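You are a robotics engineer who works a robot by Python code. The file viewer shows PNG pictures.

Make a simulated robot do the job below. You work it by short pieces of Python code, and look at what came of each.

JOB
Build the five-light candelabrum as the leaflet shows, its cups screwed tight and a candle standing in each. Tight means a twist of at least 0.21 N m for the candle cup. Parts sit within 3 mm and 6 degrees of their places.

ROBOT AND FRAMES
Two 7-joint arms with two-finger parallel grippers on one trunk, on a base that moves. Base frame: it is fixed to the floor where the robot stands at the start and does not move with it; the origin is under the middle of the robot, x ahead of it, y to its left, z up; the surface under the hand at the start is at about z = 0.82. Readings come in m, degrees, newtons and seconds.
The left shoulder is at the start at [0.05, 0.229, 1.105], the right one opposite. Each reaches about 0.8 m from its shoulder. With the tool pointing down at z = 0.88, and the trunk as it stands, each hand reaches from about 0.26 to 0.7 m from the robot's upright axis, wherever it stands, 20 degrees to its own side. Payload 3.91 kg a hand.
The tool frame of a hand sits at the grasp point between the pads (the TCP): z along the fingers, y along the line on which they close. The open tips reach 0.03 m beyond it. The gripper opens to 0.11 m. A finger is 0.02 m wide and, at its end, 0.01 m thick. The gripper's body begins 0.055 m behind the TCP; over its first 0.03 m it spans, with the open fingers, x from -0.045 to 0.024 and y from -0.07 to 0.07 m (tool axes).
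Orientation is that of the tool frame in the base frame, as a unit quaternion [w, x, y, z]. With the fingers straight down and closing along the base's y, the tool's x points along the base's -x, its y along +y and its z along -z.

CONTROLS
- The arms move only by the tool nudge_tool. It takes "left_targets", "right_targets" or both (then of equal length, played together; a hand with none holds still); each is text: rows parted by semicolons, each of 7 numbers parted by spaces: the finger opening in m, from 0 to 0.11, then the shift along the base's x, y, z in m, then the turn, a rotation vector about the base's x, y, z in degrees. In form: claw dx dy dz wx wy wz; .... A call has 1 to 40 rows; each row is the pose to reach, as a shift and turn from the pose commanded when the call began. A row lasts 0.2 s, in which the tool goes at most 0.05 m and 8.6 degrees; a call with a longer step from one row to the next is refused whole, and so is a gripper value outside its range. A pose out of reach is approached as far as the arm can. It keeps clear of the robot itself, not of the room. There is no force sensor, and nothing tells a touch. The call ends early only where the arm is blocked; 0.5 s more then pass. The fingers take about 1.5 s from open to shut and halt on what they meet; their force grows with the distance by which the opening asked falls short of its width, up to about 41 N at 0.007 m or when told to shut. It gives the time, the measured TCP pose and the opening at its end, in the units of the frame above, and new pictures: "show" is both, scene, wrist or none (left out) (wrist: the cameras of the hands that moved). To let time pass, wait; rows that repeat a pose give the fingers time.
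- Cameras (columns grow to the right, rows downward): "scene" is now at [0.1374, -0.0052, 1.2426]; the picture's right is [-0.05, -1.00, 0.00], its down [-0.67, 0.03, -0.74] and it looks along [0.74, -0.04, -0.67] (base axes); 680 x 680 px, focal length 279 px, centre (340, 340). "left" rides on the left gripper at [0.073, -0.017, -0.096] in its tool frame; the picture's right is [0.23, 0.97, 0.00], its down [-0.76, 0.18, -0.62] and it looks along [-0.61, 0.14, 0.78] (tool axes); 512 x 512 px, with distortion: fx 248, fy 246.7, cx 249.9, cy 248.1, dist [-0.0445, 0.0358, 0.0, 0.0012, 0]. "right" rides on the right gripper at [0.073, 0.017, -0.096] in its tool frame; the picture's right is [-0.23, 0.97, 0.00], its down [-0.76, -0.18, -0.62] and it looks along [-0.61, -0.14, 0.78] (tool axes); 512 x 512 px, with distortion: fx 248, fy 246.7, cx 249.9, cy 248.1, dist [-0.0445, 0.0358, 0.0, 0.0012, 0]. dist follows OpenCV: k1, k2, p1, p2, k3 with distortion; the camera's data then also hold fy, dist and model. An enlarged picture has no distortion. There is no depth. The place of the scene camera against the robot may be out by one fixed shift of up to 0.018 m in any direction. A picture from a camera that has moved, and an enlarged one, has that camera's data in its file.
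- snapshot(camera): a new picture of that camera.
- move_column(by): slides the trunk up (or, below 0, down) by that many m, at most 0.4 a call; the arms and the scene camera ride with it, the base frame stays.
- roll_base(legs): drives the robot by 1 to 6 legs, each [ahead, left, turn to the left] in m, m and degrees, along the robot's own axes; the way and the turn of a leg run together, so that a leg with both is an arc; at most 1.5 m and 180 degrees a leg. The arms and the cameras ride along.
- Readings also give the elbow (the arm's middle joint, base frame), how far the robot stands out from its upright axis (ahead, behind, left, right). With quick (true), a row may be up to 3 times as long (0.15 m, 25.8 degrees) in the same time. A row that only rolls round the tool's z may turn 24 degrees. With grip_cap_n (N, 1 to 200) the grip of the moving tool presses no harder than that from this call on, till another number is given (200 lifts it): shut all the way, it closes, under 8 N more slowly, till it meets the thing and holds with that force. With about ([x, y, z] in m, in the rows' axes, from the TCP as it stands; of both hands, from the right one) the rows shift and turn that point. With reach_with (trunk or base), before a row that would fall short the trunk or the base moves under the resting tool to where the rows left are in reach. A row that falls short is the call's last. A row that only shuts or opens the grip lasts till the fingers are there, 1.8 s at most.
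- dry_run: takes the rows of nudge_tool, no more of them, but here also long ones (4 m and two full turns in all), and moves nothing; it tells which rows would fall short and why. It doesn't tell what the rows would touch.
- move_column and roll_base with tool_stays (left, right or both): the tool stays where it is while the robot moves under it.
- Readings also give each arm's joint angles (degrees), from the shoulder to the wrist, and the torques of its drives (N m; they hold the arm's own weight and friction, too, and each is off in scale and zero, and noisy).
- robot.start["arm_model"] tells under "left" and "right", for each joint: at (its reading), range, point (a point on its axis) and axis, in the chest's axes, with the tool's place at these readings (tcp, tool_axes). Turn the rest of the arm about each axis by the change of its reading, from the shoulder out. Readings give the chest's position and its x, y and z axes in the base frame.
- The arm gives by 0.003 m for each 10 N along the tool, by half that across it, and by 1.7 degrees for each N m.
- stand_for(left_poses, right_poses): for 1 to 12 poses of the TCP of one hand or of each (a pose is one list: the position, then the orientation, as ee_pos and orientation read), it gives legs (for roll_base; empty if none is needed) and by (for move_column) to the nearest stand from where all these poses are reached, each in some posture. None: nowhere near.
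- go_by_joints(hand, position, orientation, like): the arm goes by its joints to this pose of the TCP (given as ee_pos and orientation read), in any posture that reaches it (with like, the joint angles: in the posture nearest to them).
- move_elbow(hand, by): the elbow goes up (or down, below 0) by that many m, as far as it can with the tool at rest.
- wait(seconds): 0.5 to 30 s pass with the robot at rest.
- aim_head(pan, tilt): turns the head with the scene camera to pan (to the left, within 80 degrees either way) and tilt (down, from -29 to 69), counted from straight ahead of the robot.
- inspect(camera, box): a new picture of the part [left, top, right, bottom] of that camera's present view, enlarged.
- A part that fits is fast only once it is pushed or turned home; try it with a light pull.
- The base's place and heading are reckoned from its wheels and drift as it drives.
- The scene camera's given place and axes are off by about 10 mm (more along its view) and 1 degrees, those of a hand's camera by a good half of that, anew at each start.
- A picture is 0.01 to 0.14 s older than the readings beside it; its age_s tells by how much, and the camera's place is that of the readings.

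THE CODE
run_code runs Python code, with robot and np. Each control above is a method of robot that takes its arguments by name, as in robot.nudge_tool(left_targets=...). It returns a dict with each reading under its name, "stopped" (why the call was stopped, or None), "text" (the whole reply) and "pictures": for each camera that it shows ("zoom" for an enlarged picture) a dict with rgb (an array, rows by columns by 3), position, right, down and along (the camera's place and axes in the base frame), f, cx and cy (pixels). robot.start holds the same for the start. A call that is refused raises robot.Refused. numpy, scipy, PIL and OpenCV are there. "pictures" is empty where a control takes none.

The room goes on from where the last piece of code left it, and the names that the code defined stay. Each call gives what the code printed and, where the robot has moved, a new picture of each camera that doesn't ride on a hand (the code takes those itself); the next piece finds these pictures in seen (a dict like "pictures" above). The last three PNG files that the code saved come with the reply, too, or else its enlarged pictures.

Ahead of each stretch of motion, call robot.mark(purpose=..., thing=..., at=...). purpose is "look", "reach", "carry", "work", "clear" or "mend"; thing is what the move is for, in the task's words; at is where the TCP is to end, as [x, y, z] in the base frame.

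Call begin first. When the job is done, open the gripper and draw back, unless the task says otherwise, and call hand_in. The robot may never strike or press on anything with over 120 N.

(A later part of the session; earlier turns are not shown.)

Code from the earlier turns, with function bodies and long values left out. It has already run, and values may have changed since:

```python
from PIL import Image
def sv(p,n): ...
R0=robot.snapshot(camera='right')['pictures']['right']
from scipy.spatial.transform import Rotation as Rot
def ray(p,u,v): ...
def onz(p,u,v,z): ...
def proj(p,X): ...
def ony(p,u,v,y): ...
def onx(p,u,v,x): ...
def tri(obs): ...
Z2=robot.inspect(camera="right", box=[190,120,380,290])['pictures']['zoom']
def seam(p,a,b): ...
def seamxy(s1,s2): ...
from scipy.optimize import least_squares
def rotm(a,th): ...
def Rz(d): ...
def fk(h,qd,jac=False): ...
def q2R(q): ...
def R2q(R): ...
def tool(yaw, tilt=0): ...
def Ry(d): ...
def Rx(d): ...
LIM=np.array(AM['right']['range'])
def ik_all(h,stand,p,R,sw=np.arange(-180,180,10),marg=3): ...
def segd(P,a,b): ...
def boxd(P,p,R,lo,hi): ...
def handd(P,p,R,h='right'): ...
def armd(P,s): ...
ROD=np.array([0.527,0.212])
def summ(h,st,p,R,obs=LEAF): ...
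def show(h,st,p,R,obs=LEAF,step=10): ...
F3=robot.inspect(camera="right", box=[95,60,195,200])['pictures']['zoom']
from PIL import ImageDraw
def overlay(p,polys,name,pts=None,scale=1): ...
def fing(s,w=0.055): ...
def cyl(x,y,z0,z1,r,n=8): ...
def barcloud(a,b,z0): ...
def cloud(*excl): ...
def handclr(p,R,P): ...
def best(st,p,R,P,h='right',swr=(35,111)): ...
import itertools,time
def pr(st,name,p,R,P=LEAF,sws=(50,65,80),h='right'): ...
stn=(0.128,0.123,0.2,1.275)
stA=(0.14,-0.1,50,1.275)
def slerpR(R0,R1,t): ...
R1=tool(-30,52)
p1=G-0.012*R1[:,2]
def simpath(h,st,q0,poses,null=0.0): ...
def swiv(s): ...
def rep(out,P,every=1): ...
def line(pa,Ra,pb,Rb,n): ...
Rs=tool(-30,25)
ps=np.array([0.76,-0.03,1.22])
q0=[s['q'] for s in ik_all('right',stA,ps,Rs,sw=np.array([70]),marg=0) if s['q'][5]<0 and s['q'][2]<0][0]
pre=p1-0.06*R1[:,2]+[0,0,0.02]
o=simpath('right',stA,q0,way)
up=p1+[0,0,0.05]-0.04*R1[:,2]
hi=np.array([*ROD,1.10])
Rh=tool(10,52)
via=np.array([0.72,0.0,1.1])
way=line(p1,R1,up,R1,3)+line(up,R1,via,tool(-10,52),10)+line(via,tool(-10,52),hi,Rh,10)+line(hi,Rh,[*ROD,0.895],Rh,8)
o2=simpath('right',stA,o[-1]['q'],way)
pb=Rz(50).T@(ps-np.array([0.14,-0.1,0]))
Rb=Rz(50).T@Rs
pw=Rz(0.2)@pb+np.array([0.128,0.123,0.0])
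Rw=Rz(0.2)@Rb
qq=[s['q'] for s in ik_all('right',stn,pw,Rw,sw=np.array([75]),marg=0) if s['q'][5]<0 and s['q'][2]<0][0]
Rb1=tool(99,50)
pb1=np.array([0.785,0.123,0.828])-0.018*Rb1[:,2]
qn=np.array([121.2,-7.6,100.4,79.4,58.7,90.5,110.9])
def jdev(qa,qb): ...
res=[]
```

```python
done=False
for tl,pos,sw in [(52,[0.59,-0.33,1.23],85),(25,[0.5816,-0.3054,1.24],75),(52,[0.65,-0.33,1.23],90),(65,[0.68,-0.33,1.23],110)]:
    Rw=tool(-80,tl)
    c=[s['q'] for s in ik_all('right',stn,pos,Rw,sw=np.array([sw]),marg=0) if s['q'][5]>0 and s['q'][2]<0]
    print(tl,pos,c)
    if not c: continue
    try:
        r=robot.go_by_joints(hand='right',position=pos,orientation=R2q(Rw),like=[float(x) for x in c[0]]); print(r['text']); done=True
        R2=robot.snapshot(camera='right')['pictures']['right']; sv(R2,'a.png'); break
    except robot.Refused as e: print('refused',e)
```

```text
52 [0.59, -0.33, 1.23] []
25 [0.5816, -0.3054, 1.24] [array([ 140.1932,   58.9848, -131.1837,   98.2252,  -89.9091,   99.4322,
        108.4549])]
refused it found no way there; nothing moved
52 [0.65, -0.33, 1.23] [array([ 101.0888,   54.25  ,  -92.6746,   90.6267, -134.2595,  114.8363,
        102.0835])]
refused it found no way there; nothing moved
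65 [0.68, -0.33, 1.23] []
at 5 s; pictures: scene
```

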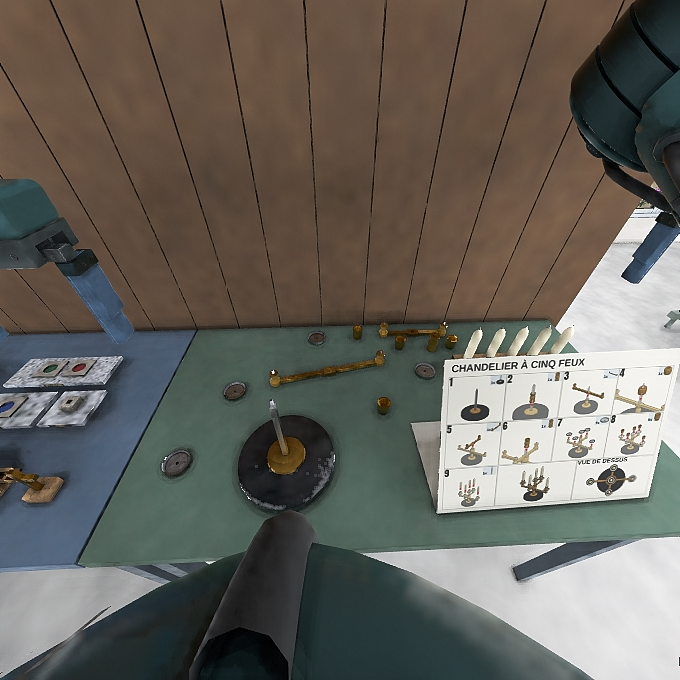

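```python
from scipy.optimize import minimize
def cost(v,q3,q6):
    qb=np.array([v[0],v[1],q3,v[2],v[3],q6,v[4]])
    d=jdev(qn,qb); t,Rt,P=fk('right',qb)
    c=d[0]+3*max(0,-d[1]-0.02)+3*max(0,-0.06-t[2])+0.05*(1-Rt[2,0])+0.001*max(0,30-v[2])**2+0.001*max(0,v[1]-70)**2+0.001*max(0,abs(v[3]-50)-40)**2
    return c
for q3,q6 in [(-110,-20),(-90,-20),(-70,-20),(-110,-5),(-70,-5),(-50,-20)]:
    o=minimize(cost,[85,25,40,60,-40],args=(q3,q6),method='Nelder-Mead',options=dict(maxfev=500,xatol=.5,fatol=1e-3))
    v=o.x; qb=np.array([v[0],v[1],q3,v[2],v[3],q6,v[4]]); t,Rt,P=fk('right',qb)
    print(qb.round(),np.round(jdev(qn,qb),3),'tcp',t+[.128,.123,1.275],'z',Rt[:,2].round(2),'x',Rt[:,0].round(2))
```

```text
[  94.   12. -110.   29.   54.  -20. -115.] [0.617 0.   ] tcp [ 0.9605 -0.0967  1.215 ] z [ 0.96 -0.03 -0.28] x [ 0.28 -0.12  0.95]
[ 86.  37. -90.  29.  10. -20. -89.] [0.55 0.  ] tcp [ 0.9003 -0.4196  1.2158] z [ 0.88 -0.46 -0.12] x [ 0.04 -0.18  0.98]
[ 80.  50. -70.  30.   9. -20. -83.] [0.501 0.   ] tcp [ 0.8084 -0.5769  1.2149] z [ 0.76 -0.63 -0.13] x [-0.22 -0.44  0.87]
[  92.   44. -110.   29.   10.   -5.  -39.] [0.571 0.   ] tcp [ 0.8678 -0.4836  1.2152] z [ 0.92 -0.37 -0.13] x [-0.17 -0.67  0.72]
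[  74.   71.  -70.   29.   67.   -5. -165.] [0.457 0.   ] tcp [ 0.6376 -0.7417  1.215 ] z [ 0.71 -0.69 -0.12] x [ 0.1  -0.07  0.99]
[ 79.  23. -50.  29.  53. -20. -71.] [0.464 0.   ] tcp [ 0.9508 -0.2322  1.2177] z [ 0.98 -0.01 -0.22] x [-0.08 -0.95 -0.31]
at 5 s; pictures: none, as the robot has not moved
```

```python
posG=[0.62,-0.33,1.23]; RG=tool(-80,35)
qg=[s['q'] for s in ik_all('right',stn,posG,RG,sw=np.array([75]),marg=0) if s['q'][5]<0 and s['q'][2]<0][0]; print(qg)
def plen(qa,qb):
    T_=np.array([fk('right',qa+(qb-qa)*t)[0] for t in np.linspace(0,1,11)])
    return np.linalg.norm(np.diff(T_,axis=0),axis=1).sum(),max(segd(t[None],T_[0],T_[-1]) for t in T_), T_[:,2].min()
def cost2(v):
    a=plen(qn,v);b=plen(v,qg)
    return a[0]+b[0]+10*max(0,a[1]-0.14)+10*max(0,b[1]-0.14)+10*max(0,-0.06-min(a[2],b[2]))+0.0008*(np.abs(v-qn).sum()+np.abs(v-qg).sum())+0.01*np.maximum(0,np.maximum(LIM[:,0]+8-v,v-LIM[:,1]+8)).sum()
for x0 in ([55,25,0,80,70,0,20],[70,25,-10,50,70,-20,0]):
    o=minimize(cost2,x0,method='Powell',options=dict(maxfev=2500,xtol=.02,ftol=1e-3))
    v=o.x;t,Rt,P=fk('right',v); print(v.round(),o.fun,np.round(plen(qn,v),3),np.round(plen(v,qg),3),'tcp',t+[.128,.123,1.275],'E',P[3]+[.128,.123,1.275],'z',Rt[:,2].round(2))
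```

```text
[ 129.2082   56.3178 -124.3681   92.1874   77.1728 -100.2398  -73.298 ]
[ 23. -15. -17.  74.  -6.  51. 111.] 2.936061209917526 [ 0.873  0.179 -0.058] [ 0.808  0.141 -0.06 ] tcp [0.6745 0.1193 1.2173] E [ 0.3136 -0.0185  1.0096] z [0.44 0.16 0.89]
[137.  28.  19.  -6.  97. -16. 111.] 2.48291129371518 [ 0.719  0.14  -0.019] [ 0.866  0.14  -0.045] tcp [ 0.6909 -0.4242  1.787 ] E [ 0.3493 -0.2588  1.4843] z [ 0.65 -0.2   0.73]
at 5 s; pictures: none, as the robot has not moved
```

```python
def Rv(ax,d):
    c=np.cos(np.radians(d));s=np.sin(np.radians(d));M=np.zeros(d.shape+(3,3));i,j,k={'x':(0,1,2),'y':(1,2,0),'z':(2,0,1)}[ax]
    M[...,i,i]=1;M[...,j,j]=c;M[...,k,k]=c;M[...,j,k]=-s;M[...,k,j]=s;return M
def fkv(Q):
    R3=Rv('y',-Q[...,0])@Rv('x',-Q[...,1])@Rv('z',-Q[...,2]);E=np.array([.05,-.229,0])+R3@np.array([.02,0,-.31])
    R4=R3@Rv('y',-Q[...,3]);W=E+R4@np.array([-.02,0,-.3]);R7=R4@Rv('z',-Q[...,4])@Rv('y',-Q[...,5])@Rv('z',-Q[...,6])
    return W+R7@np.array([0,0,-.19]),E,W
tt=np.linspace(0,1,13)[None,:,None]
def legv(qa,qb):
    T_,E,W=fkv(qa[:,None,:]+(qb-qa)[:,None,:]*tt)
    a=T_[:,:1];b=T_[:,-1:];u=np.clip(((T_-a)*(b-a)).sum(-1)/(((b-a)**2).sum(-1)+1e-9),0,1)
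    dev=np.linalg.norm(T_-(a+u[...,None]*(b-a)),axis=-1).max(1)
    return np.linalg.norm(np.diff(T_,axis=1),axis=-1).sum(1),dev,T_[...,2].min(1),np.minimum(T_[:,0,2],T_[:,-1,2])-T_[...,2].min(1)
from scipy.optimize import differential_evolution
def c3(V):
    V=V.T;n=len(V);a=legv(np.tile(qn,(n,1)),V);b=legv(V,np.tile(qg,(n,1)))
    return a[0]+b[0]+10*np.maximum(0,a[1]-.16)+10*np.maximum(0,b[1]-.16)+10*np.maximum(0,-0.1-np.minimum(a[2],b[2]))+10*np.maximum(0,np.maximum(a[3],b[3])-0.03)+0.0008*(np.abs(V-qn).sum(1)+np.abs(V-qg).sum(1))
for sd in (1,2):
    o=differential_evolution(c3,[(a+10,b-10) for a,b in LIM],vectorized=True,updating='deferred',seed=sd,maxiter=250,popsize=20,tol=1e-4,polish=False)
    v=o.x;t,Rt,P=fk('right',v); print(v.round(),o.fun,np.round(plen(qn,v),3),np.round(plen(v,qg),3),'tcp',t+[.128,.123,1.275],'E',P[3]+[.128,.123,1.275],'z',Rt[:,2].round(2))
```

```text
[ 49.  56.  68.  21.  85. -97. -46.] 1.8730155740387482 [ 0.566  0.161 -0.053] [ 0.522  0.16  -0.053] tcp [ 0.5522 -0.5959  1.2218] E [ 0.3009 -0.3742  1.1778] z [0.85 0.33 0.41]
[ 49.  56.  68.  21.  84. -97.  17.] 1.8730032782888153 [ 0.565  0.161 -0.055] [ 0.523  0.16  -0.055] tcp [ 0.5516 -0.5961  1.2201] E [ 0.3005 -0.3742  1.1773] z [0.85 0.33 0.41]
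at 5 s; pictures: none, as the robot has not moved
```

```python
def state(st,q,h='right'):
    x,y,hd,cz=st;B=Rz(hd);C=np.array([x,y,cz]);t,Rt,P=fk(h,q)
    return dict(q=np.array(q),S=C+B@P[1],E=C+B@P[3],W=C+B@P[5],p=C+B@t,R=B@Rt,err=0)
qm=np.array([50,56,66,22,85,-96,15.])
P=cloud()
cl=[]
for a,b in ((qn,qm),(qm,qg)):
    ss=[state(stn,a+(b-a)*t) for t in np.linspace(0,1,15)]
    cl.append(min(min(armd(P,s),handd(P,s['p'],s['R'])) for s in ss)); print(np.round(plen(a,b),3),cl[-1])
if min(cl)>0.05:
    try:
        s=state(stn,qm)
        r=robot.go_by_joints(hand='right',position=s['p'].tolist(),orientation=R2q(s['R']),like=qm.tolist()); print(r['text'])
        Rm=robot.snapshot(camera='right')['pictures']['right']; rm=r; sv(Rm,'b.png')
        r=robot.go_by_joints(hand='right',position=posG,orientation=R2q(RG),like=qg.tolist()); print(r['text'])
        R2=robot.snapshot(camera='right')['pictures']['right']; r2=r; sv(R2,'a.png')
    except robot.Refused as e: print('refused',e)
```

```text
[ 0.572  0.161 -0.046] 0.1129199059875379
[ 0.519  0.162 -0.046] 0.11375367614667359
refused it found no way there; nothing moved
at 5 s; pictures: scene
```

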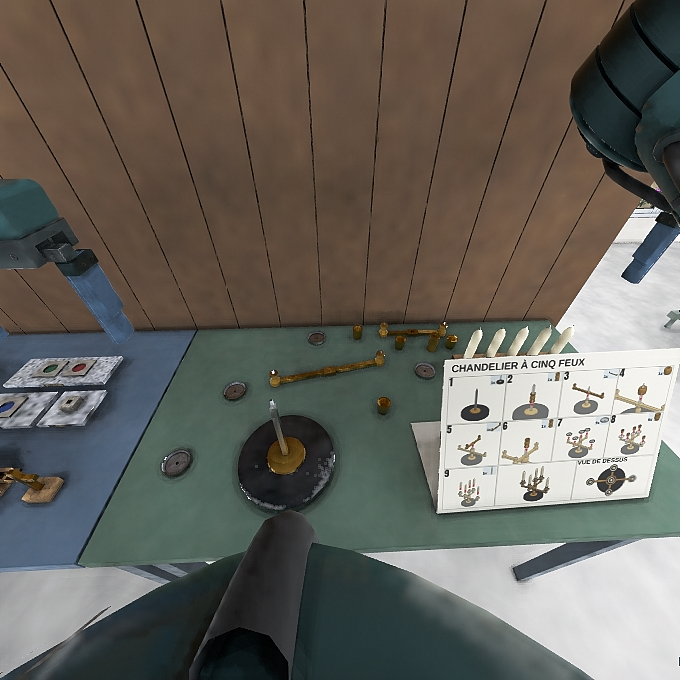

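```python
def c4(V):
    V=V.T;n=len(V);A=V[:,:7];Bq=V[:,7:]
    a=legv(np.tile(qn,(n,1)),A);b=legv(A,Bq)
    Tb,Eb,Wb=fkv(Bq);Tg,Eg,Wg=fkv(qg[None])
    return a[0]+b[0]+np.linalg.norm(Tb-Tg,axis=1)+10*np.maximum(0,a[1]-.10)+10*np.maximum(0,b[1]-.10)+10*np.maximum(0,-0.05-np.minimum(a[2],b[2]))+10*np.maximum(0,np.maximum(a[3],b[3])-0.01)+0.0008*(np.abs(A-qn).sum(1)+np.abs(A-Bq).sum(1)+np.abs(Bq-qg).sum(1))
bd=[(60,150),(-10,80),(-120,120),(12,100),(-100,150),(-90,90),(-150,150)]+[(60,150),(0,80),(-135,-80),(20,100),(20,120),(-100,-20),(-130,0)]
for sd in (1,2):
    o=differential_evolution(c4,bd,vectorized=True,updating='deferred',seed=sd,maxiter=500,popsize=12,tol=1e-4,polish=False)
    qa_,qb_=o.x[:7],o.x[7:]
    print(o.fun,qa_.round(),qb_.round(),np.round(plen(qn,qa_),3),np.round(plen(qa_,qb_),3))
    for v in (qa_,qb_):
        s=state(stn,v);print('  tcp',s['p'],'E',s['E'],'z',s['R'][:,2].round(2),'x',s['R'][:,0].round(2))
```

```text
1.5646303711414322 [ 81.  40.  93.  12.  55. -67.  34.] [  95.   49.  -80.   58.   20. -100.   -7.] [ 0.478  0.1   -0.03 ] [0.119 0.03  0.007]
  tcp [ 0.7434 -0.5429  1.3275] E [ 0.4019 -0.3186  1.237 ] z [ 0.75 -0.01  0.66] x [-0.6   0.41  0.69]
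  tcp [ 0.7037 -0.4677  1.2824] E [ 0.3976 -0.3252  1.2974] z [ 0.08 -0.9  -0.44] x [-1.   -0.06 -0.05]
1.564936399154701 [ 81.  40.  93.  12.  54. -67.  33.] [  95.   49.  -80.   58.   20. -100.  -43.] [ 0.479  0.1   -0.03 ] [0.118 0.029 0.005]
  tcp [ 0.7414 -0.5448  1.3286] E [ 0.4007 -0.32    1.2379] z [ 0.75 -0.01  0.66] x [-0.59  0.43  0.68]
  tcp [ 0.7015 -0.4713  1.2804] E [ 0.3974 -0.3254  1.2969] z [ 0.06 -0.9  -0.44] x [-0.82 -0.3   0.49]
at 5 s; pictures: none, as the robot has not moved
```

```python
qm=np.array([81,40,93,14,55,-66,34.]); qb_=np.array([100,50,-88,64,30,-100,-60.])
print(np.round(plen(qn,qm),3),np.round(plen(qm,qg),3),np.round(plen(qm,qb_),3))
def gj(q,st):
    s=state(st,q)
    return robot.go_by_joints(hand='right',position=s['p'].tolist(),orientation=R2q(s['R']),like=[float(x) for x in q])
try:
    r=gj(qm,stn); print(r['text']); rm=r
    Rm=robot.snapshot(camera='right')['pictures']['right']; sv(Rm,'b.png')
except robot.Refused as e: print('refused',e)
```

```text
[ 0.47   0.093 -0.03 ] [ 0.78   0.299 -0.045] [0.228 0.081 0.005]
refused it found no way there; nothing moved
at 5 s; pictures: scene
```

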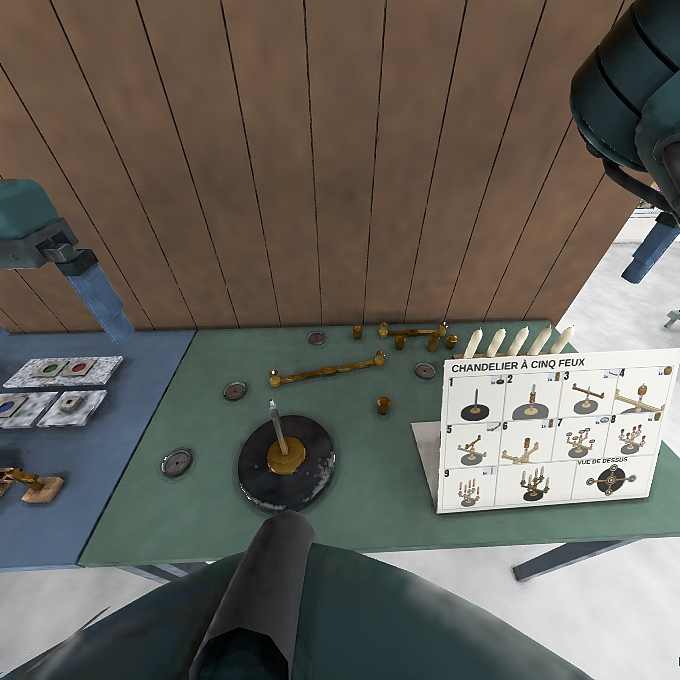

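```python
r=robot.dry_run(right_targets="0.11 0.15 -0.1 0.0 0 -30 0"); print(r['text'])
for f in (0.85,0.7):
    qf=qn+(qm-qn)*f; s=state(stn,qf); print(f,qf.round(),s['p'],np.round(plen(qn,qf),3))
    try:
        r=gj(qf,stn); print(r['text']); rm=r
        Rm=robot.snapshot(camera='right')['pictures']['right']; sv(Rm,'b.png'); break
    except robot.Refused as e: print('refused',e)
```

```text
every row is in reach
0.85 [ 87.  33.  94.  24.  56. -43.  46.] [ 0.7496 -0.6118  1.3432] [ 0.414  0.079 -0.03 ]
refused it found no way there; nothing moved
0.7 [ 93.  26.  95.  34.  56. -19.  57.] [ 0.7388 -0.6445  1.3343] [ 0.378  0.059 -0.031]
refused it found no way there; nothing moved
at 5 s; pictures: scene
```

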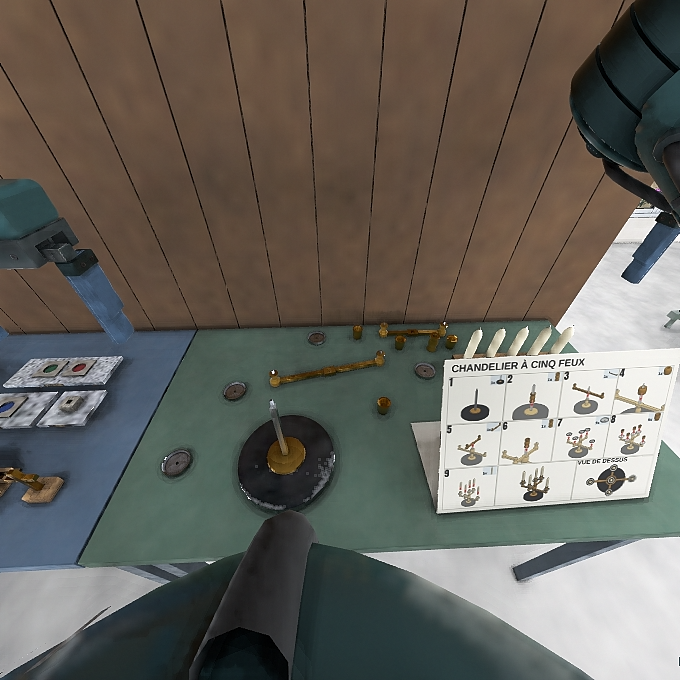

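```python
H={}   # commanded pose of the right hand, and log of readings
def meas(r,h='right'): return np.array(r[h+'_ee_pos']),q2R(r[h+'_orientation'])
def sync(r):
    H['p'],H['R']=meas(r); H['r']=r; upd(r)
def upd(r):
    H['r']=r; H['q']=np.array(r['right_joint angles']); c=r['chest position']; ax=np.array(r['chest axes'])
    H['st']=(c[0],c[1],float(np.degrees(np.arctan2(ax[0][1],ax[0][0]))),c[2])
def dense(way,blend=0.04,n=24):
    # way: list of (p,R,g); corners rounded
    pts=[]
    def mix(a,b,t): return (a[0]+(b[0]-a[0])*t,slerpR(a[1],b[1],t),a[2]+(b[2]-a[2])*t)
    prev=way[0]
    for i in range(1,len(way)):
        if i<len(way)-1:
            bl=way[i][3] if len(way[i])>3 else blend
            l0=np.linalg.norm(way[i][0]-way[i-1][0])+1e-9;l1=np.linalg.norm(way[i+1][0]-way[i][0])+1e-9
            a=mix(way[i],way[i-1],min(.5,bl/l0));b=mix(way[i],way[i+1],min(.5,bl/l1))
            pts+=[mix(prev,a,t) for t in np.linspace(0,1,n,endpoint=False)]
            pts+=[mix(mix(a,way[i],t),mix(way[i],b,t),t) for t in np.linspace(0,1,n,endpoint=False)]
            prev=b
        else: pts+=[mix(prev,way[i],t) for t in np.linspace(0,1,n)]
    return pts
def ang(Ra,Rb): return np.degrees(np.linalg.norm(Rot.from_matrix(Ra@Rb.T).as_rotvec()))
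def plan(way,v=0.04,w=7.5,blend=0.04,ease=1.5):
    g=H['g']; W=[(H['p'],H['R'],g)]
    for x in way:
        R_=x[1] if len(x)>1 and x[1] is not None else W[-1][1]
        if len(x)>2 and x[2] is not None: g=x[2]
        W.append((np.array(x[0],float),R_,g)+tuple(x[3:]))
    D=dense(W,blend)
    c=np.r_[0,np.cumsum([max(np.linalg.norm(b[0]-a[0])/v,ang(a[1],b[1])/w,1e-6) for a,b in zip(D,D[1:])])]
    L=c[-1]; e=min(ease,L); N=max(1,int(np.ceil(L+e)))
    ts=np.linspace(0,L+e,N+1)[1:]
    ss=np.where(ts<e,ts**2/(2*e),np.where(ts>L,L-(L+e-ts)**2/(2*e),ts-e/2))
    out=[]
    for s in ss:
        k=min(len(D)-2,max(0,np.searchsorted(c,s)-1)); t=np.clip((s-c[k])/(c[k+1]-c[k]),0,1); a,b=D[k],D[k+1]
        out.append((a[0]+(b[0]-a[0])*t,slerpR(a[1],b[1],t),a[2]+(b[2]-a[2])*t))
    return out
def rowtxt(rows):
    return '; '.join('%.4f %.5f %.5f %.5f %.3f %.3f %.3f'%(g,*(p-H['p']),*Rot.from_matrix(R@H['R'].T).as_rotvec(degrees=True)) for p,R,g in rows)
def brief(r):
    p,R=meas(r)
    print('t',r['time'],'p',p,'err mm',((p-H['p'])*1000).round(1),'deg %.2f'%ang(R,H['R']),'g',r['right_opening'],'q',r['right_joint angles'],'E',r['right_elbow'],'tau',r['right_joint torques'],'stop',r['stopped'])
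    extra=[l for l in r['text'].split('\n') if ('short' in l or 'block' in l or 'moved' in l)]
    if extra: print(extra)
def run(rows,quiet=False,**kw):
    for i in range(0,len(rows),40):
        ch=rows[i:i+40]
        r=robot.nudge_tool(right_targets=rowtxt(ch),**kw)
        H['p'],H['R'],H['g']=ch[-1]; upd(r)
        bad=r['stopped'] or 'short' in r['text']
        if not quiet or bad: brief(r)
        if bad: print(r['text']); sync(r); raise RuntimeError('stopped')
    return r
def check(rows,P,every=3,dry=True):
    o=simpath('right',H['st'],H['q'],[(p,R) for p,R,g in rows]); rep(o,P,every)
    print('min arm %.3f hand %.3f'%(min(armd(P,s) for s in o),min(handclr(s['p'],s['R'],P) for s in o)))
    if dry: print(robot.dry_run(right_targets=rowtxt(rows[:40]))['text'])
H['p']=np.array([0.5697,-0.3565,1.256]);H['R']=q2R([0,-0.0015,1,0]);H['g']=0.11;H['q']=qn;H['st']=stn
way=[(state(stn,qn+(qm-qn)*f)['p'],state(stn,qn+(qm-qn)*f)['R'],0.11-0.05*f/0.4) for f in (0.1,0.2,0.3,0.4)]
rows=plan(way); check(rows,cloud())
r=run(rows)
try:
    r=gj(qm,stn); print(r['text']); sync(r)
except robot.Refused as e: print('refused',e)
```

```text
0 [ 0.573 -0.366  1.255] [121, -7, 100, 78, 59, 89, 110] E [ 0.45 -0.09  1.43] sw -65 arm 0.307 hand 0.225 err 0.000
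3 [ 0.603 -0.45   1.246] [115, -2, 98, 71, 60, 72, 101] E [ 0.46 -0.11  1.4 ] sw -69 arm 0.282 hand 0.190 err 0.000
6 [ 0.633 -0.526  1.251] [110, 3, 96, 64, 61, 55, 91] E [ 0.47 -0.14  1.38] sw -73 arm 0.255 hand 0.168 err 0.000
9 [ 0.663 -0.586  1.268] [105, 9, 94, 57, 63, 37, 82] E [ 0.47 -0.17  1.35] sw -77 arm 0.228 hand 0.159 err 0.000
11 [ 0.674 -0.607  1.276] [103, 11, 94, 53, 63, 30, 78] E [ 0.47 -0.18  1.34] sw -78 arm 0.217 hand 0.160 err 0.000
min arm 0.217 hand 0.159
every row is in reach
t 7.9 p [ 0.6761 -0.6079  1.2767] err mm [ 1.7 -0.6  0.2] deg 0.18 g 0.0595 q [102.8, 11.2, 93.1, 53.0, 63.7, 30.1, 77.9] E [0.4715, -0.1859, 1.3385] tau [14.44, -1.66, -5.42, -2.08, -0.21, -0.76, 0.09] stop None
refused it found no way there; nothing moved
at 8 s; pictures: scene
```

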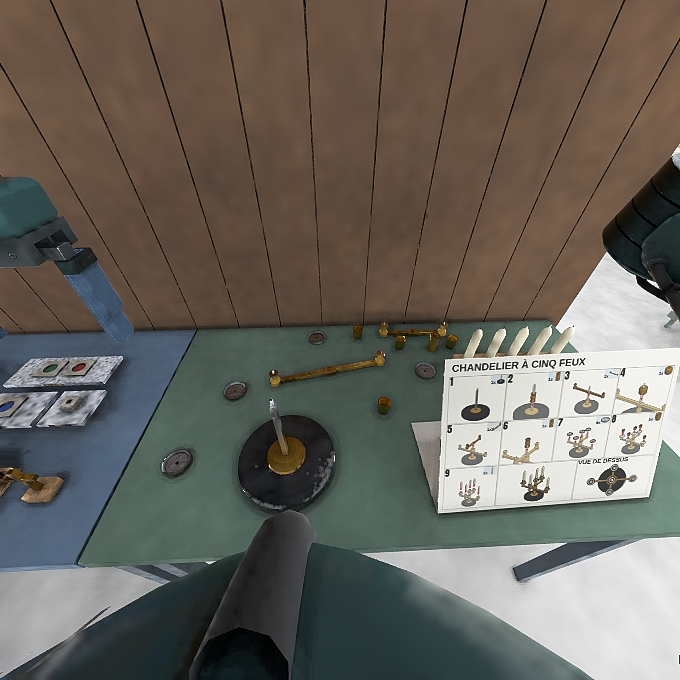

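```python
qc=H['q'].copy()
def c5(V):
    V=V.T;n=len(V);a=legv(np.tile(qc,(n,1)),V);Tb,Eb,Wb=fkv(V);Tg,Eg,Wg=fkv(qg[None])
    return a[0]+np.linalg.norm(Tb-Tg,axis=1)+10*np.maximum(0,a[1]-.15)+10*np.maximum(0,-0.07-a[2])+10*np.maximum(0,a[3]-0.02)+0.0008*(np.abs(V-qc).sum(1)+np.abs(V-qg).sum(1))
cands=[]
for q3hi in (-100,-70,-45):
  for q6b in [(-100,-15),(15,100)]:
    bd=[(30,150),(0,80),(-135,q3hi),(25,100),(-150,150),q6b,(-150,150)]
    o=differential_evolution(c5,bd,vectorized=True,updating='deferred',seed=1,maxiter=300,popsize=15,tol=1e-4,polish=False)
    s=state(stn,o.x); print(round(o.fun,2),o.x.round(),np.round(plen(qc,o.x),3),'tcp',s['p'],'z',s['R'][:,2].round(2),'sw %d'%swiv(s)); cands.append(o.x)
```

```text
1.91 [ 106.   54. -100.   34.  -83.  -77.   57.] [0.773 0.153 0.003] tcp [ 0.6482 -0.4803  1.5681] z [ 0.03 -0.09  1.  ] sw 90
1.55 [  90.   47. -100.   25.  121.  100.   50.] [0.537 0.15  0.003] tcp [ 0.6265 -0.5103  1.4292] z [-0.24 -0.3   0.92] sw 80
1.77 [ 90.  56. -70.  48. -74. -79.  66.] [0.676 0.15  0.003] tcp [ 0.6308 -0.5127  1.5181] z [-0.11 -0.47  0.88] sw 108
1.39 [ 76.  44. -70.  25. 109. 100. -41.] [0.416 0.15  0.003] tcp [ 0.6322 -0.5135  1.3552] z [-0.28 -0.46  0.85] sw 102
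1.65 [ 70.  56. -45.  53. -77. -72. -32.] [0.572 0.149 0.003] tcp [ 0.6386 -0.5441  1.4444] z [-0.01 -0.61  0.79] sw 120
1.24 [ 61.  33. -45.  25.  84. 100.  -9.] [ 0.381  0.126 -0.023] tcp [ 0.6779 -0.4338  1.2517] z [-0.12 -0.47  0.88] sw 122
at 8 s; pictures: none, as the robot has not moved
```

```python
qf=np.array([97,17,90,45,60,-8,60.]); s=state(stn,qf); print(s['p'],np.round(plen(qc,qf),3))
try:
    r=gj(qf,stn); print(r['text']); sync(r)
except robot.Refused as e:
    print('refused',e)
    try:
        r=robot.go_by_joints(hand='right',position=H['r']['right_ee_pos'],orientation=H['r']['right_orientation'],like=H['r']['right_joint angles']); print(r['text'])
    except robot.Refused as e: print('refused null',e)
```

```text
[ 0.7228 -0.6291  1.3647] [0.105 0.012 0.003]
time: 9.4
left_ee_pos: [0.4652, 0.3687, 1.2681]
left_orientation: [0.0, -0.001, 1.0, 0.0]
left_opening: 0.11
left_joint angles: [103.7, 58.8, -67.5, 119.4, -65.0, 115.3, -112.2]
left_joint torques: [9.39, -1.22, 4.54, -2.06, 0.07, -0.01, -0.02]
left_elbow: [0.3441, 0.605, 1.3214]
right_ee_pos: [0.7243, -0.6289, 1.3639]
right_orientation: [0.155, 0.433, -0.469, 0.754]
right_opening: 0.0595
right_joint angles: [96.5, 16.9, 88.8, 44.8, 61.5, -7.3, 59.7]
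right_joint torques: [16.03, -1.13, -4.53, -0.79, -0.13, -0.79, 0.01]
right_elbow: [0.4704, -0.215, 1.3071]
trunk travel left (down, up): [-0.495, 0.008]
robot x, y, heading: [0.1281, 0.1233, 0.2]
stands out: [0.64, 0.295, 0.553, 0.8]
chest position: [0.128, 0.1226, 1.2735]
chest axes: [[1.0, 0.0023, 0.0001], [-0.0023, 1.0, -0.0003], [-0.0001, 0.0003, 1.0]]
head pan, tilt: [-2.7, 42.0]
at 9 s; pictures: scene
```

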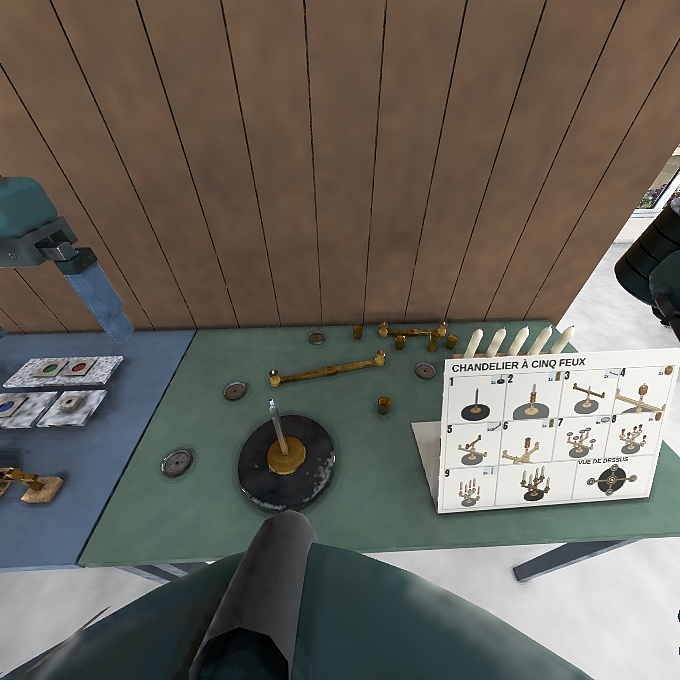

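```python
qc=H['q'].copy()
goals=[qg,np.array([100,50,-88,64,30,-100,-60.]),np.array([95,45,-90,50,20,-70,-60.]),np.array([85,45,-60,50,10,-70,-60.])]
for g_ in goals:
    s=state(stn,g_); print(g_.round(),s['p'],s['R'][:,2].round(2),np.round(plen(qc,g_),3))
    try:
        r=gj(g_,stn); print(r['text']); sync(r); break
    except robot.Refused as e: print('refused',e)
```

```text
[ 129.   56. -124.   92.   77. -100.  -73.] [ 0.6201 -0.33    1.23  ] [ 0.1  -0.56 -0.82] [ 1.438  0.559 -0.045]
time: 16.1
left_ee_pos: [0.4653, 0.3683, 1.2682]
left_orientation: [0.0, -0.001, 1.0, 0.0]
left_opening: 0.11
left_joint angles: [103.7, 58.8, -67.5, 119.4, -65.1, 115.2, -112.2]
left_joint torques: [9.15, -0.67, 4.53, -1.99, 0.05, 0.0, -0.01]
left_elbow: [0.3485, 0.6076, 1.3259]
right_ee_pos: [0.6205, -0.33, 1.2292]
right_orientation: [0.196, 0.73, -0.613, 0.23]
right_opening: 0.0595
right_joint angles: [130.7, 55.4, -126.7, 92.1, 78.3, -99.4, -73.1]
right_joint torques: [10.67, -6.07, 5.4, -2.49, -0.5, -0.23, 0.06]
right_elbow: [0.3322, -0.351, 1.3869]
trunk travel left (down, up): [-0.495, 0.008]
robot x, y, heading: [0.1281, 0.1233, 0.2]
stands out: [0.544, 0.295, 0.552, 0.546]
chest position: [0.1281, 0.1223, 1.2738]
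chest axes: [[1.0, 0.0023, 0.0], [-0.0023, 1.0, 0.0], [0.0, 0.0, 1.0]]
head pan, tilt: [-2.7, 42.0]
at 16 s; pictures: scene
```

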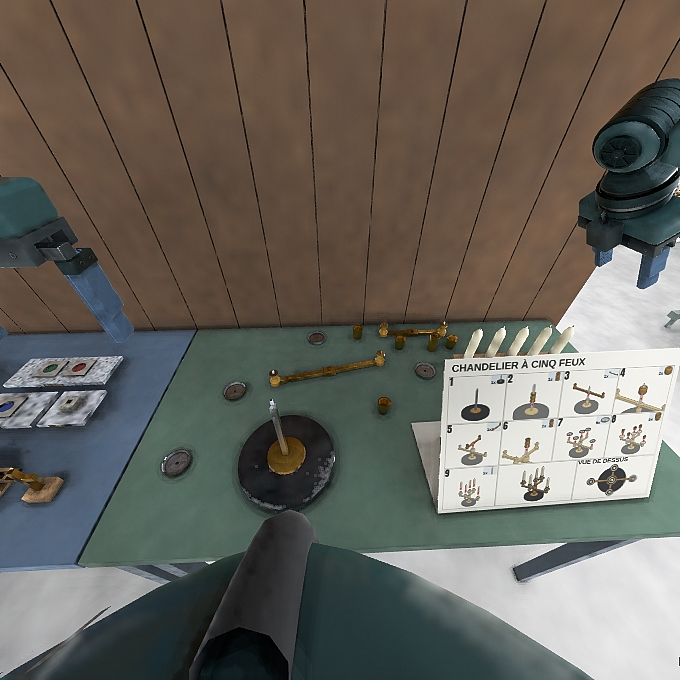

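```python
STOPS=[]
def stop(name,stand):
    r=H['r']; p,R=meas(r)
    full=robot.snapshot(camera='right')['pictures']['right']; sc=robot.snapshot(camera='scene')['pictures']['scene']
    S=dict(name=name,stand=stand,p=p,R=R,q=H['q'].copy(),st=H['st'],cp=H['p'].copy(),cR=H['R'].copy(),right=full,scene=sc,z={},g=r['right_opening'],r={k:v for k,v in r.items() if k!='pictures'})
    STOPS.append(S); return S
def zoomat(S,cam,X,size=None,key=None):
    p=S[cam]; n=p['rgb'].shape[0]; size=size or n/6
    u,v=proj(p,X); 
    if not(0<u<n and 0<v<n) or (np.array(X)-p['position'])@p['along']<0: return None
    l=int(round(np.clip(u-size/2,0,n-size)));t=int(round(np.clip(v-size/2,0,n-size)));s=int(size)
    z=robot.inspect(camera=cam,box=[l,t,l+s,t+s])['pictures']['zoom']
    if key: S['z'][(cam,key)]=z
    return z
def mont(ims,name,cols=2,sz=None):
    ims=[Image.fromarray(i['rgb']) if isinstance(i,dict) else (Image.fromarray(i) if isinstance(i,np.ndarray) else i) for i in ims if i is not None]
    sz=sz or 512; rows_=(len(ims)+cols-1)//cols
    M=Image.new('RGB',(sz*min(cols,len(ims)),sz*rows_))
    for k,i in enumerate(ims): M.paste(i.resize((sz,sz),Image.LANCZOS) if i.size!=(sz,sz) else i,((k%cols)*sz,(k//cols)*sz))
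    M.save(name)
S=stop('flip',1); sv(S['right'],'a.png')
z=robot.inspect(camera='scene',box=[470,70,680,295])['pictures']['zoom']
s=state(stn,H['q'])
th=np.linspace(0,2*np.pi,40)
def circ3(c,n,r):
    n=n/np.linalg.norm(n);a=np.cross(n,[0.1,0.2,1]);a/=np.linalg.norm(a);b=np.cross(n,a);return c+r*(np.outer(np.cos(th),a)+np.outer(np.sin(th),b))
def boxl(p,R,lo,hi):
    L=[]
    for i in range(3):
        for a in (lo,hi):
            for b in (lo,hi):
                u=np.zeros(3);v=np.zeros(3);j,k=(i+1)%3,(i+2)%3;u[i]=lo[i];v[i]=hi[i];u[j]=v[j]=a[j];u[k]=v[k]=b[k];L.append(np.array([p+R@u,p+R@v]))
    return L
overlay(z,[circ3(s['W'],s['W']-z['position'],0.05),np.array([s['E'],s['W'],s['p']])]+boxl(s['p'],s['R'],[-.047,-.072,-.135],[.03,.072,-.055]),'b.png')
```

```text
at 16 s; pictures: a.png, b.png
```

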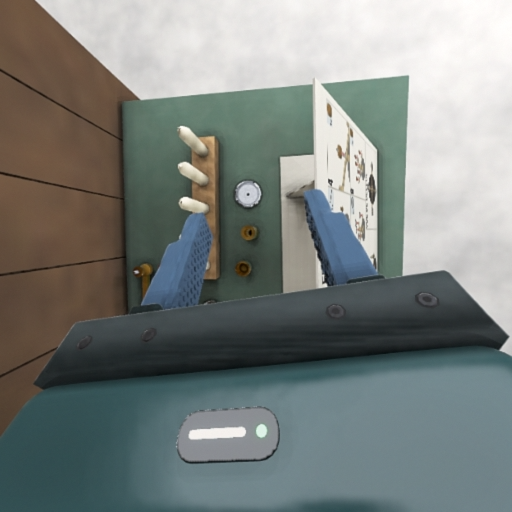

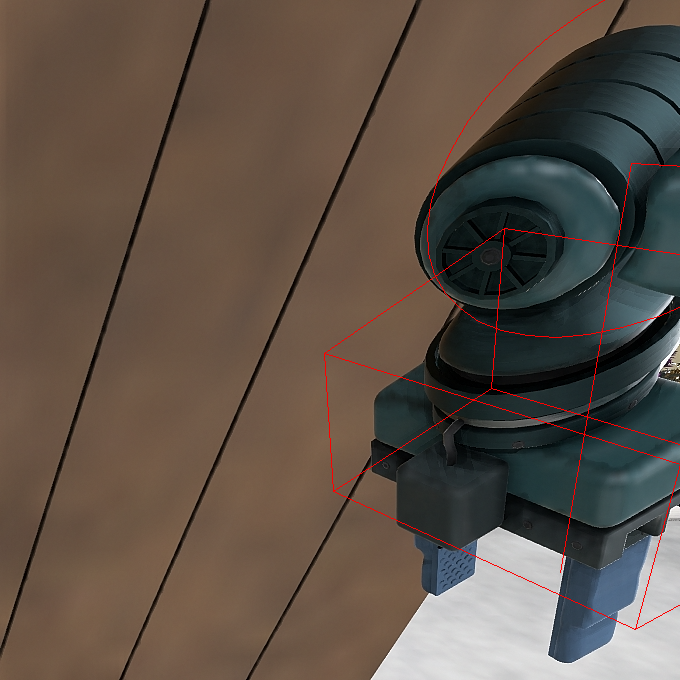

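```python
from scipy.ndimage import map_coordinates, gaussian_filter, gaussian_filter1d
def sample(p,X):
    uv=proj(p,X.reshape(-1,3)); im=p['rgb'].astype(float)
    return np.stack([map_coordinates(im[...,c],[uv[:,1]-.5,uv[:,0]-.5],order=1,mode='nearest') for c in range(3)],-1).reshape(X.shape[:-1]+(3,))
def topview(p,X0,half,n=400,yaw=0):
    a=np.linspace(half,-half,n); A,B=np.meshgrid(a,a,indexing='ij')
    D=np.stack([A,B,0*A],-1)@Rz(yaw).T
    return sample(p,np.array(X0)+D).astype(np.uint8)     # up = +x, left = +y
def fitcircle(p,X0,r0,search=0.003,arc=None,fixr=False,na=120,coarse=True,band=0.0006,nrm=None):
    X0=np.array(X0,float); A=np.linspace(0,2*np.pi,na,endpoint=False)
    if arc is not None: A=np.radians(np.linspace(arc[0],arc[1],na))
    E1,E2=np.array([1.,0,0]),np.array([0,1.,0])
    if nrm is not None:
        E1=E1-nrm*(E1@nrm);E1/=np.linalg.norm(E1);E2=np.cross(nrm,E1)
    U=np.outer(np.cos(A),E1)+np.outer(np.sin(A),E2); c=X0.copy(); r=r0
    px=np.linalg.norm(X0-p['position'])/p['f']
    if coarse:
        n=int(np.ceil((r0*1.15+search)/px)); a=np.arange(-n,n+1)*px; A_,B_=np.meshgrid(a,a,indexing='ij')
        I=gaussian_filter(sample(p,X0+A_[...,None]*E1+B_[...,None]*E2),(1.2,1.2,0)); gx,gy=np.gradient(I,axis=(0,1))
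        m=int(search/px); stp=max(1,m//25); off=np.arange(-m,m+1,stp); bestv=(-1,)
        for rr in ([r0] if fixr else r0+np.linspace(-1,1,5)*min(0.0005,0.08*r0)):
            ii=np.clip(n+np.round(rr/px*np.cos(A)).astype(int)[None,None,:]+off[:,None,None],0,2*n); jj=np.clip(n+np.round(rr/px*np.sin(A)).astype(int)[None,None,:]+off[None,:,None],0,2*n)
            g=np.linalg.norm(gx[ii,jj]*np.cos(A)[:,None]+gy[ii,jj]*np.sin(A)[:,None],axis=-1); sc=np.sqrt(g).mean(-1)
            k=np.unravel_index(sc.argmax(),sc.shape)
            if sc[k]>bestv[0]: bestv=(sc[k],off[k[0]]*px,off[k[1]]*px,rr)
        c=X0+bestv[1]*E1+bestv[2]*E2; r=bestv[3]
    for bd in (max(band,2.5*px),max(band*.6,2*px)):
        ds=np.arange(-bd-3*px,bd+3*px,px/3); I=sample(p,c+U[:,None,:]*(r+ds)[None,:,None])
        g=np.linalg.norm(gaussian_filter1d(gaussian_filter1d(I,1.0,axis=0),2.5,axis=1,order=1),axis=-1); g[:,np.abs(ds)>bd]=0
        k=g.argmax(1); wt=g[np.arange(len(A)),k]; e=r+ds[k]; wt=np.minimum(wt/np.median(wt),1.0)
        pts=np.stack([e*np.cos(A),e*np.sin(A)],1)
        f=lambda v:wt*(np.linalg.norm(pts-v[:2],axis=1)-(r0 if fixr else v[2]))/px
        o=least_squares(f,[0,0,r],loss='cauchy',f_scale=0.5,x_scale=px); c=c+o.x[0]*E1+o.x[1]*E2; r=r0 if fixr else o.x[2]
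    res=np.abs(o.fun/np.maximum(wt,1e-3))
    return dict(c=c,r=r,inl=float((res<0.8).mean()),p=p,E=(E1,E2))
def drawfit(fs,sz=340):
    if isinstance(fs,dict): fs=[fs]
    f=fs[0];p=f['p']; polys=[g['c']+g['r']*(np.outer(np.cos(th),g['E'][0])+np.outer(np.sin(th),g['E'][1])) for g in fs]
    uv=np.vstack([proj(p,P_) for P_ in polys]); c=(uv.min(0)+uv.max(0))/2; h=max((uv.max(0)-uv.min(0)).max()*0.75,20)
    s=sz/(2*h); im=Image.fromarray(p['rgb']).transform((sz,sz),Image.AFFINE,(1/s,0,c[0]-h,0,1/s,c[1]-h),Image.BICUBIC)
    im=Image.fromarray((255*(np.array(im)/255.)**0.7).astype(np.uint8)); d=ImageDraw.Draw(im)
    for P_,g in zip(polys,fs):
        for u in (proj(p,P_)-c+h)*s: d.point([tuple(u),(u[0]+1,u[1])],fill=(255,0,0))
        u=(proj(p,g['c'])-c+h)*s; d.line([u[0]-3,u[1],u[0]+3,u[1]],fill=(0,255,255));d.line([u[0],u[1]-3,u[0],u[1]+3],fill=(0,255,255))
    return im
zs=[zoomat(S,'right',X,key=k) for k,X in dict(pan5=[.696,-.413,.825],spB=[.685,-.33,.872],cup5=[.70,-.256,.856],cand5=[.787,-.502,.95],leafTR=[.585,-.49,1.08],plate=[.615,-.49,.82]).items()]
mont(zs,'a.png',3)
F4=robot.inspect(camera="right", box=[135,205,245,315])['pictures']['zoom'];F5=robot.inspect(camera="right", box=[280,178,390,288])['pictures']['zoom']
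S['z'][('right','f1')]=F4;S['z'][('right','f2')]=F5
mont([F4,F5],'b.png')
```

```text
at 16 s; pictures: a.png, b.png
```

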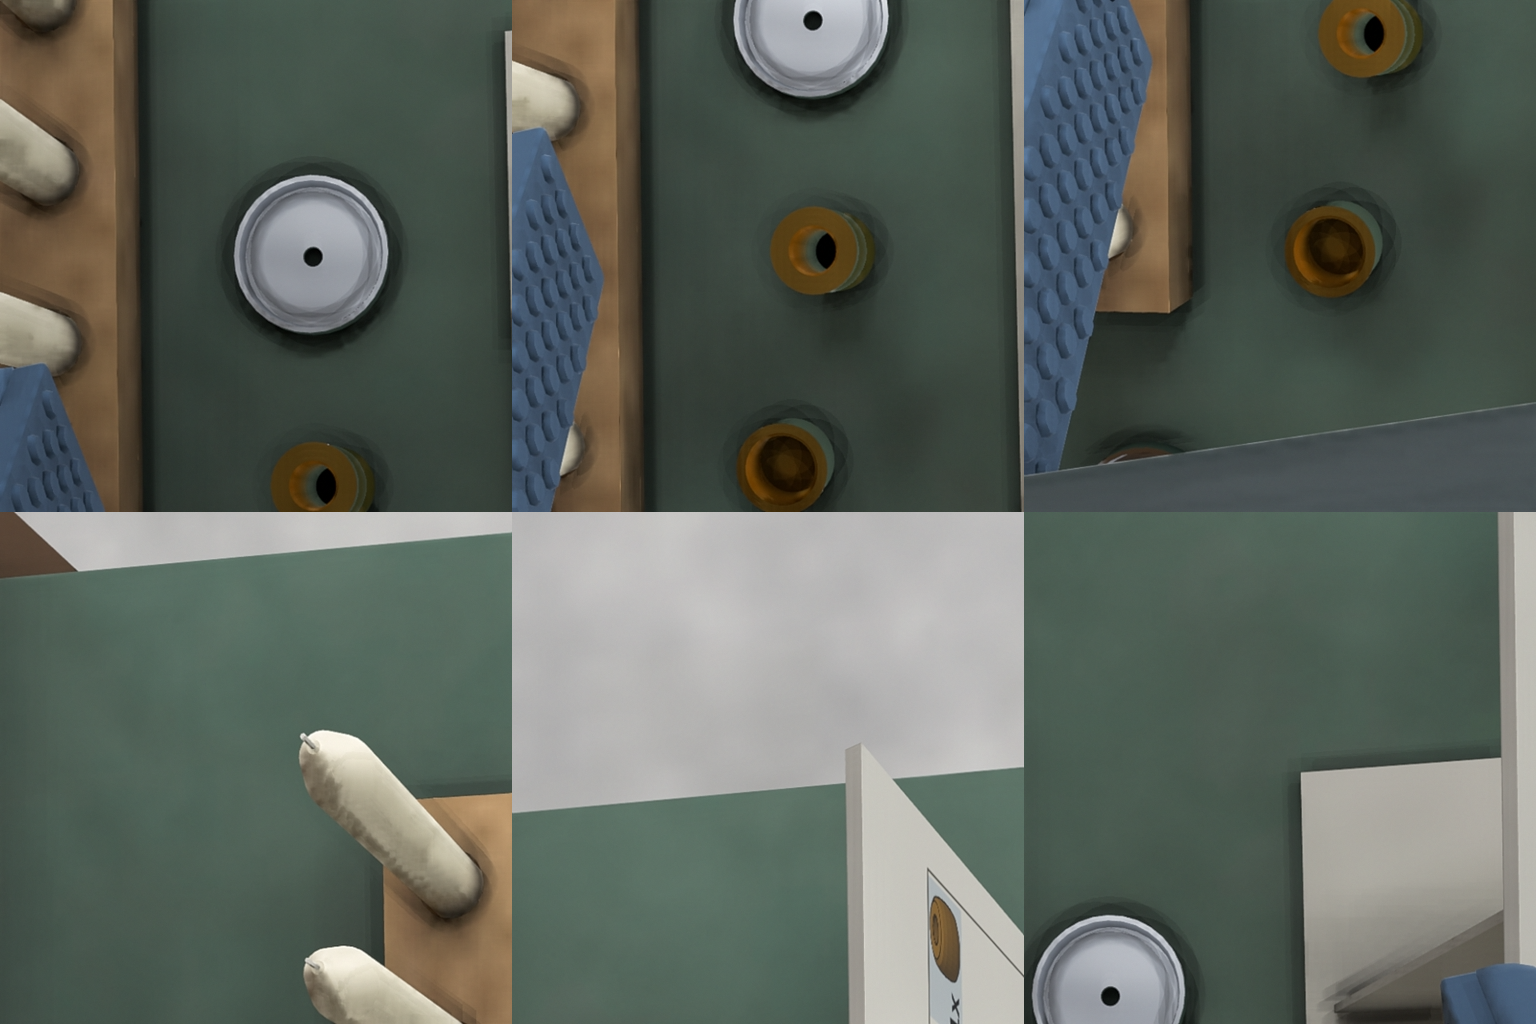

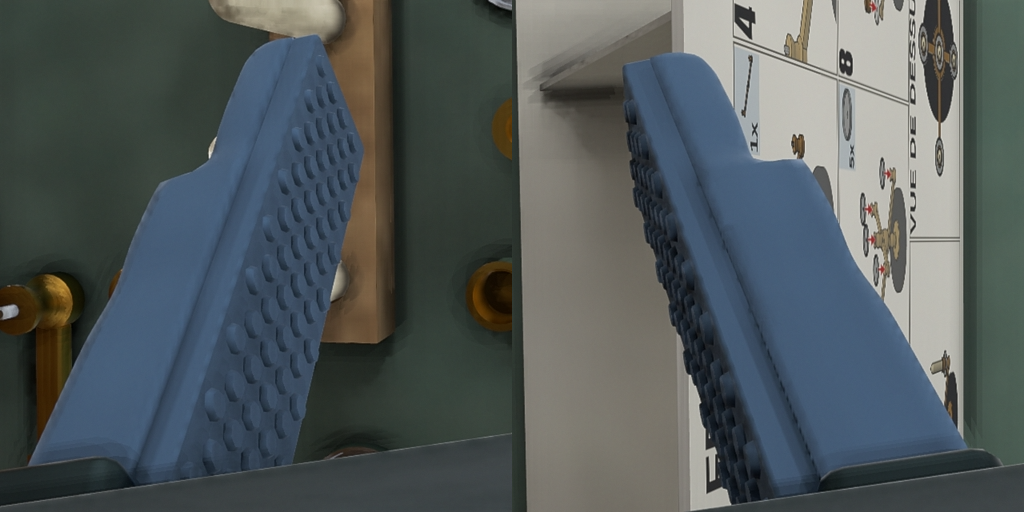

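```python
def camR(p): 
    M=np.stack([p['right'],p['down'],p['along']],1); U,_,Vt=np.linalg.svd(M); return U@Vt
print(S['R'].T@(S['right']['position']-S['p']),S['R'].T@camR(S['right']))
print(np.array([[-1,0,0],[0,1,0],[0,0,-1]])@(R0['position']-np.array(robot.start['right_ee_pos'])))
print(H['r']['right_orientation'],H['r']['right_ee_pos'])
Zs=S['z']
f1=fitcircle(Zs['right','pan5'],onz(Zs['right','pan5'],311,255,.829),0.028)
f2=fitcircle(Zs['right','pan5'],onz(Zs['right','pan5'],313,257,.822),0.0035,search=0.001)
f3=fitcircle(Zs['right','spB'],onz(Zs['right','spB'],302,251,.872),0.0145,search=0.001)
f4=fitcircle(Zs['right','spB'],onz(Zs['right','spB'],301,251,.872),0.0078,search=0.001)
f5=fitcircle(Zs['right','cup5'],onz(Zs['right','cup5'],305,252,.856),0.0155,search=0.001)
f6=fitcircle(Zs['right','cup5'],onz(Zs['right','cup5'],305,252,.856),0.012,search=0.001)
for f in (f1,f2,f3,f4,f5,f6): print(f['c'],'r %.5f'%f['r'],f['inl'])
mont([drawfit([f1,f2]),drawfit([f3,f4]),drawfit([f5,f6])],'a.png',3,340)
print(tri([(Zs['right','pan5'],313,257),(Z2,131,171.5)]),tri([(Zs['right','spB'],301.5,251),(Z2,233,163)]),tri([(Zs['right','cup5'],305,252),(Z2,332,151)]),tri([(Zs['right','leafTR'],349,231),(F3,233,441)]),tri([(Zs['right','cand5'],302,222),(Z2,39,385)]))
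```

```text
[ 0.0716  0.0175 -0.0976] [[-0.227  -0.762  -0.6065]
 [ 0.9739 -0.1761 -0.1432]
 [ 0.0023 -0.6231  0.7821]]
[ 0.0723  0.018  -0.0951]
[0.196, 0.73, -0.613, 0.23] [0.6205, -0.33, 1.2292]
[ 0.6756 -0.4138  0.829 ] r 0.02744 1.0
[ 0.6757 -0.4139  0.822 ] r 0.00341 1.0
[ 0.67   -0.3326  0.872 ] r 0.01422 0.9666666666666667
[ 0.6704 -0.3326  0.872 ] r 0.00778 0.775
[ 0.6841 -0.2583  0.856 ] r 0.01570 0.9666666666666667
[ 0.6846 -0.258   0.856 ] r 0.01205 0.6083333333333333
(array([ 0.6647, -0.4018,  0.9032]), [0.0, 0.0]) (array([ 0.6608, -0.3324,  0.9379]), [0.0005, 0.0005]) (array([ 0.6736, -0.2677,  0.922 ]), [0.0008, 0.0008]) (array([ 0.5726, -0.479 ,  1.1052]), [0.0005, 0.0005]) (array([ 0.7408, -0.4771,  1.0276]), [0.0004, 0.0004])
at 16 s; pictures: a.png
```

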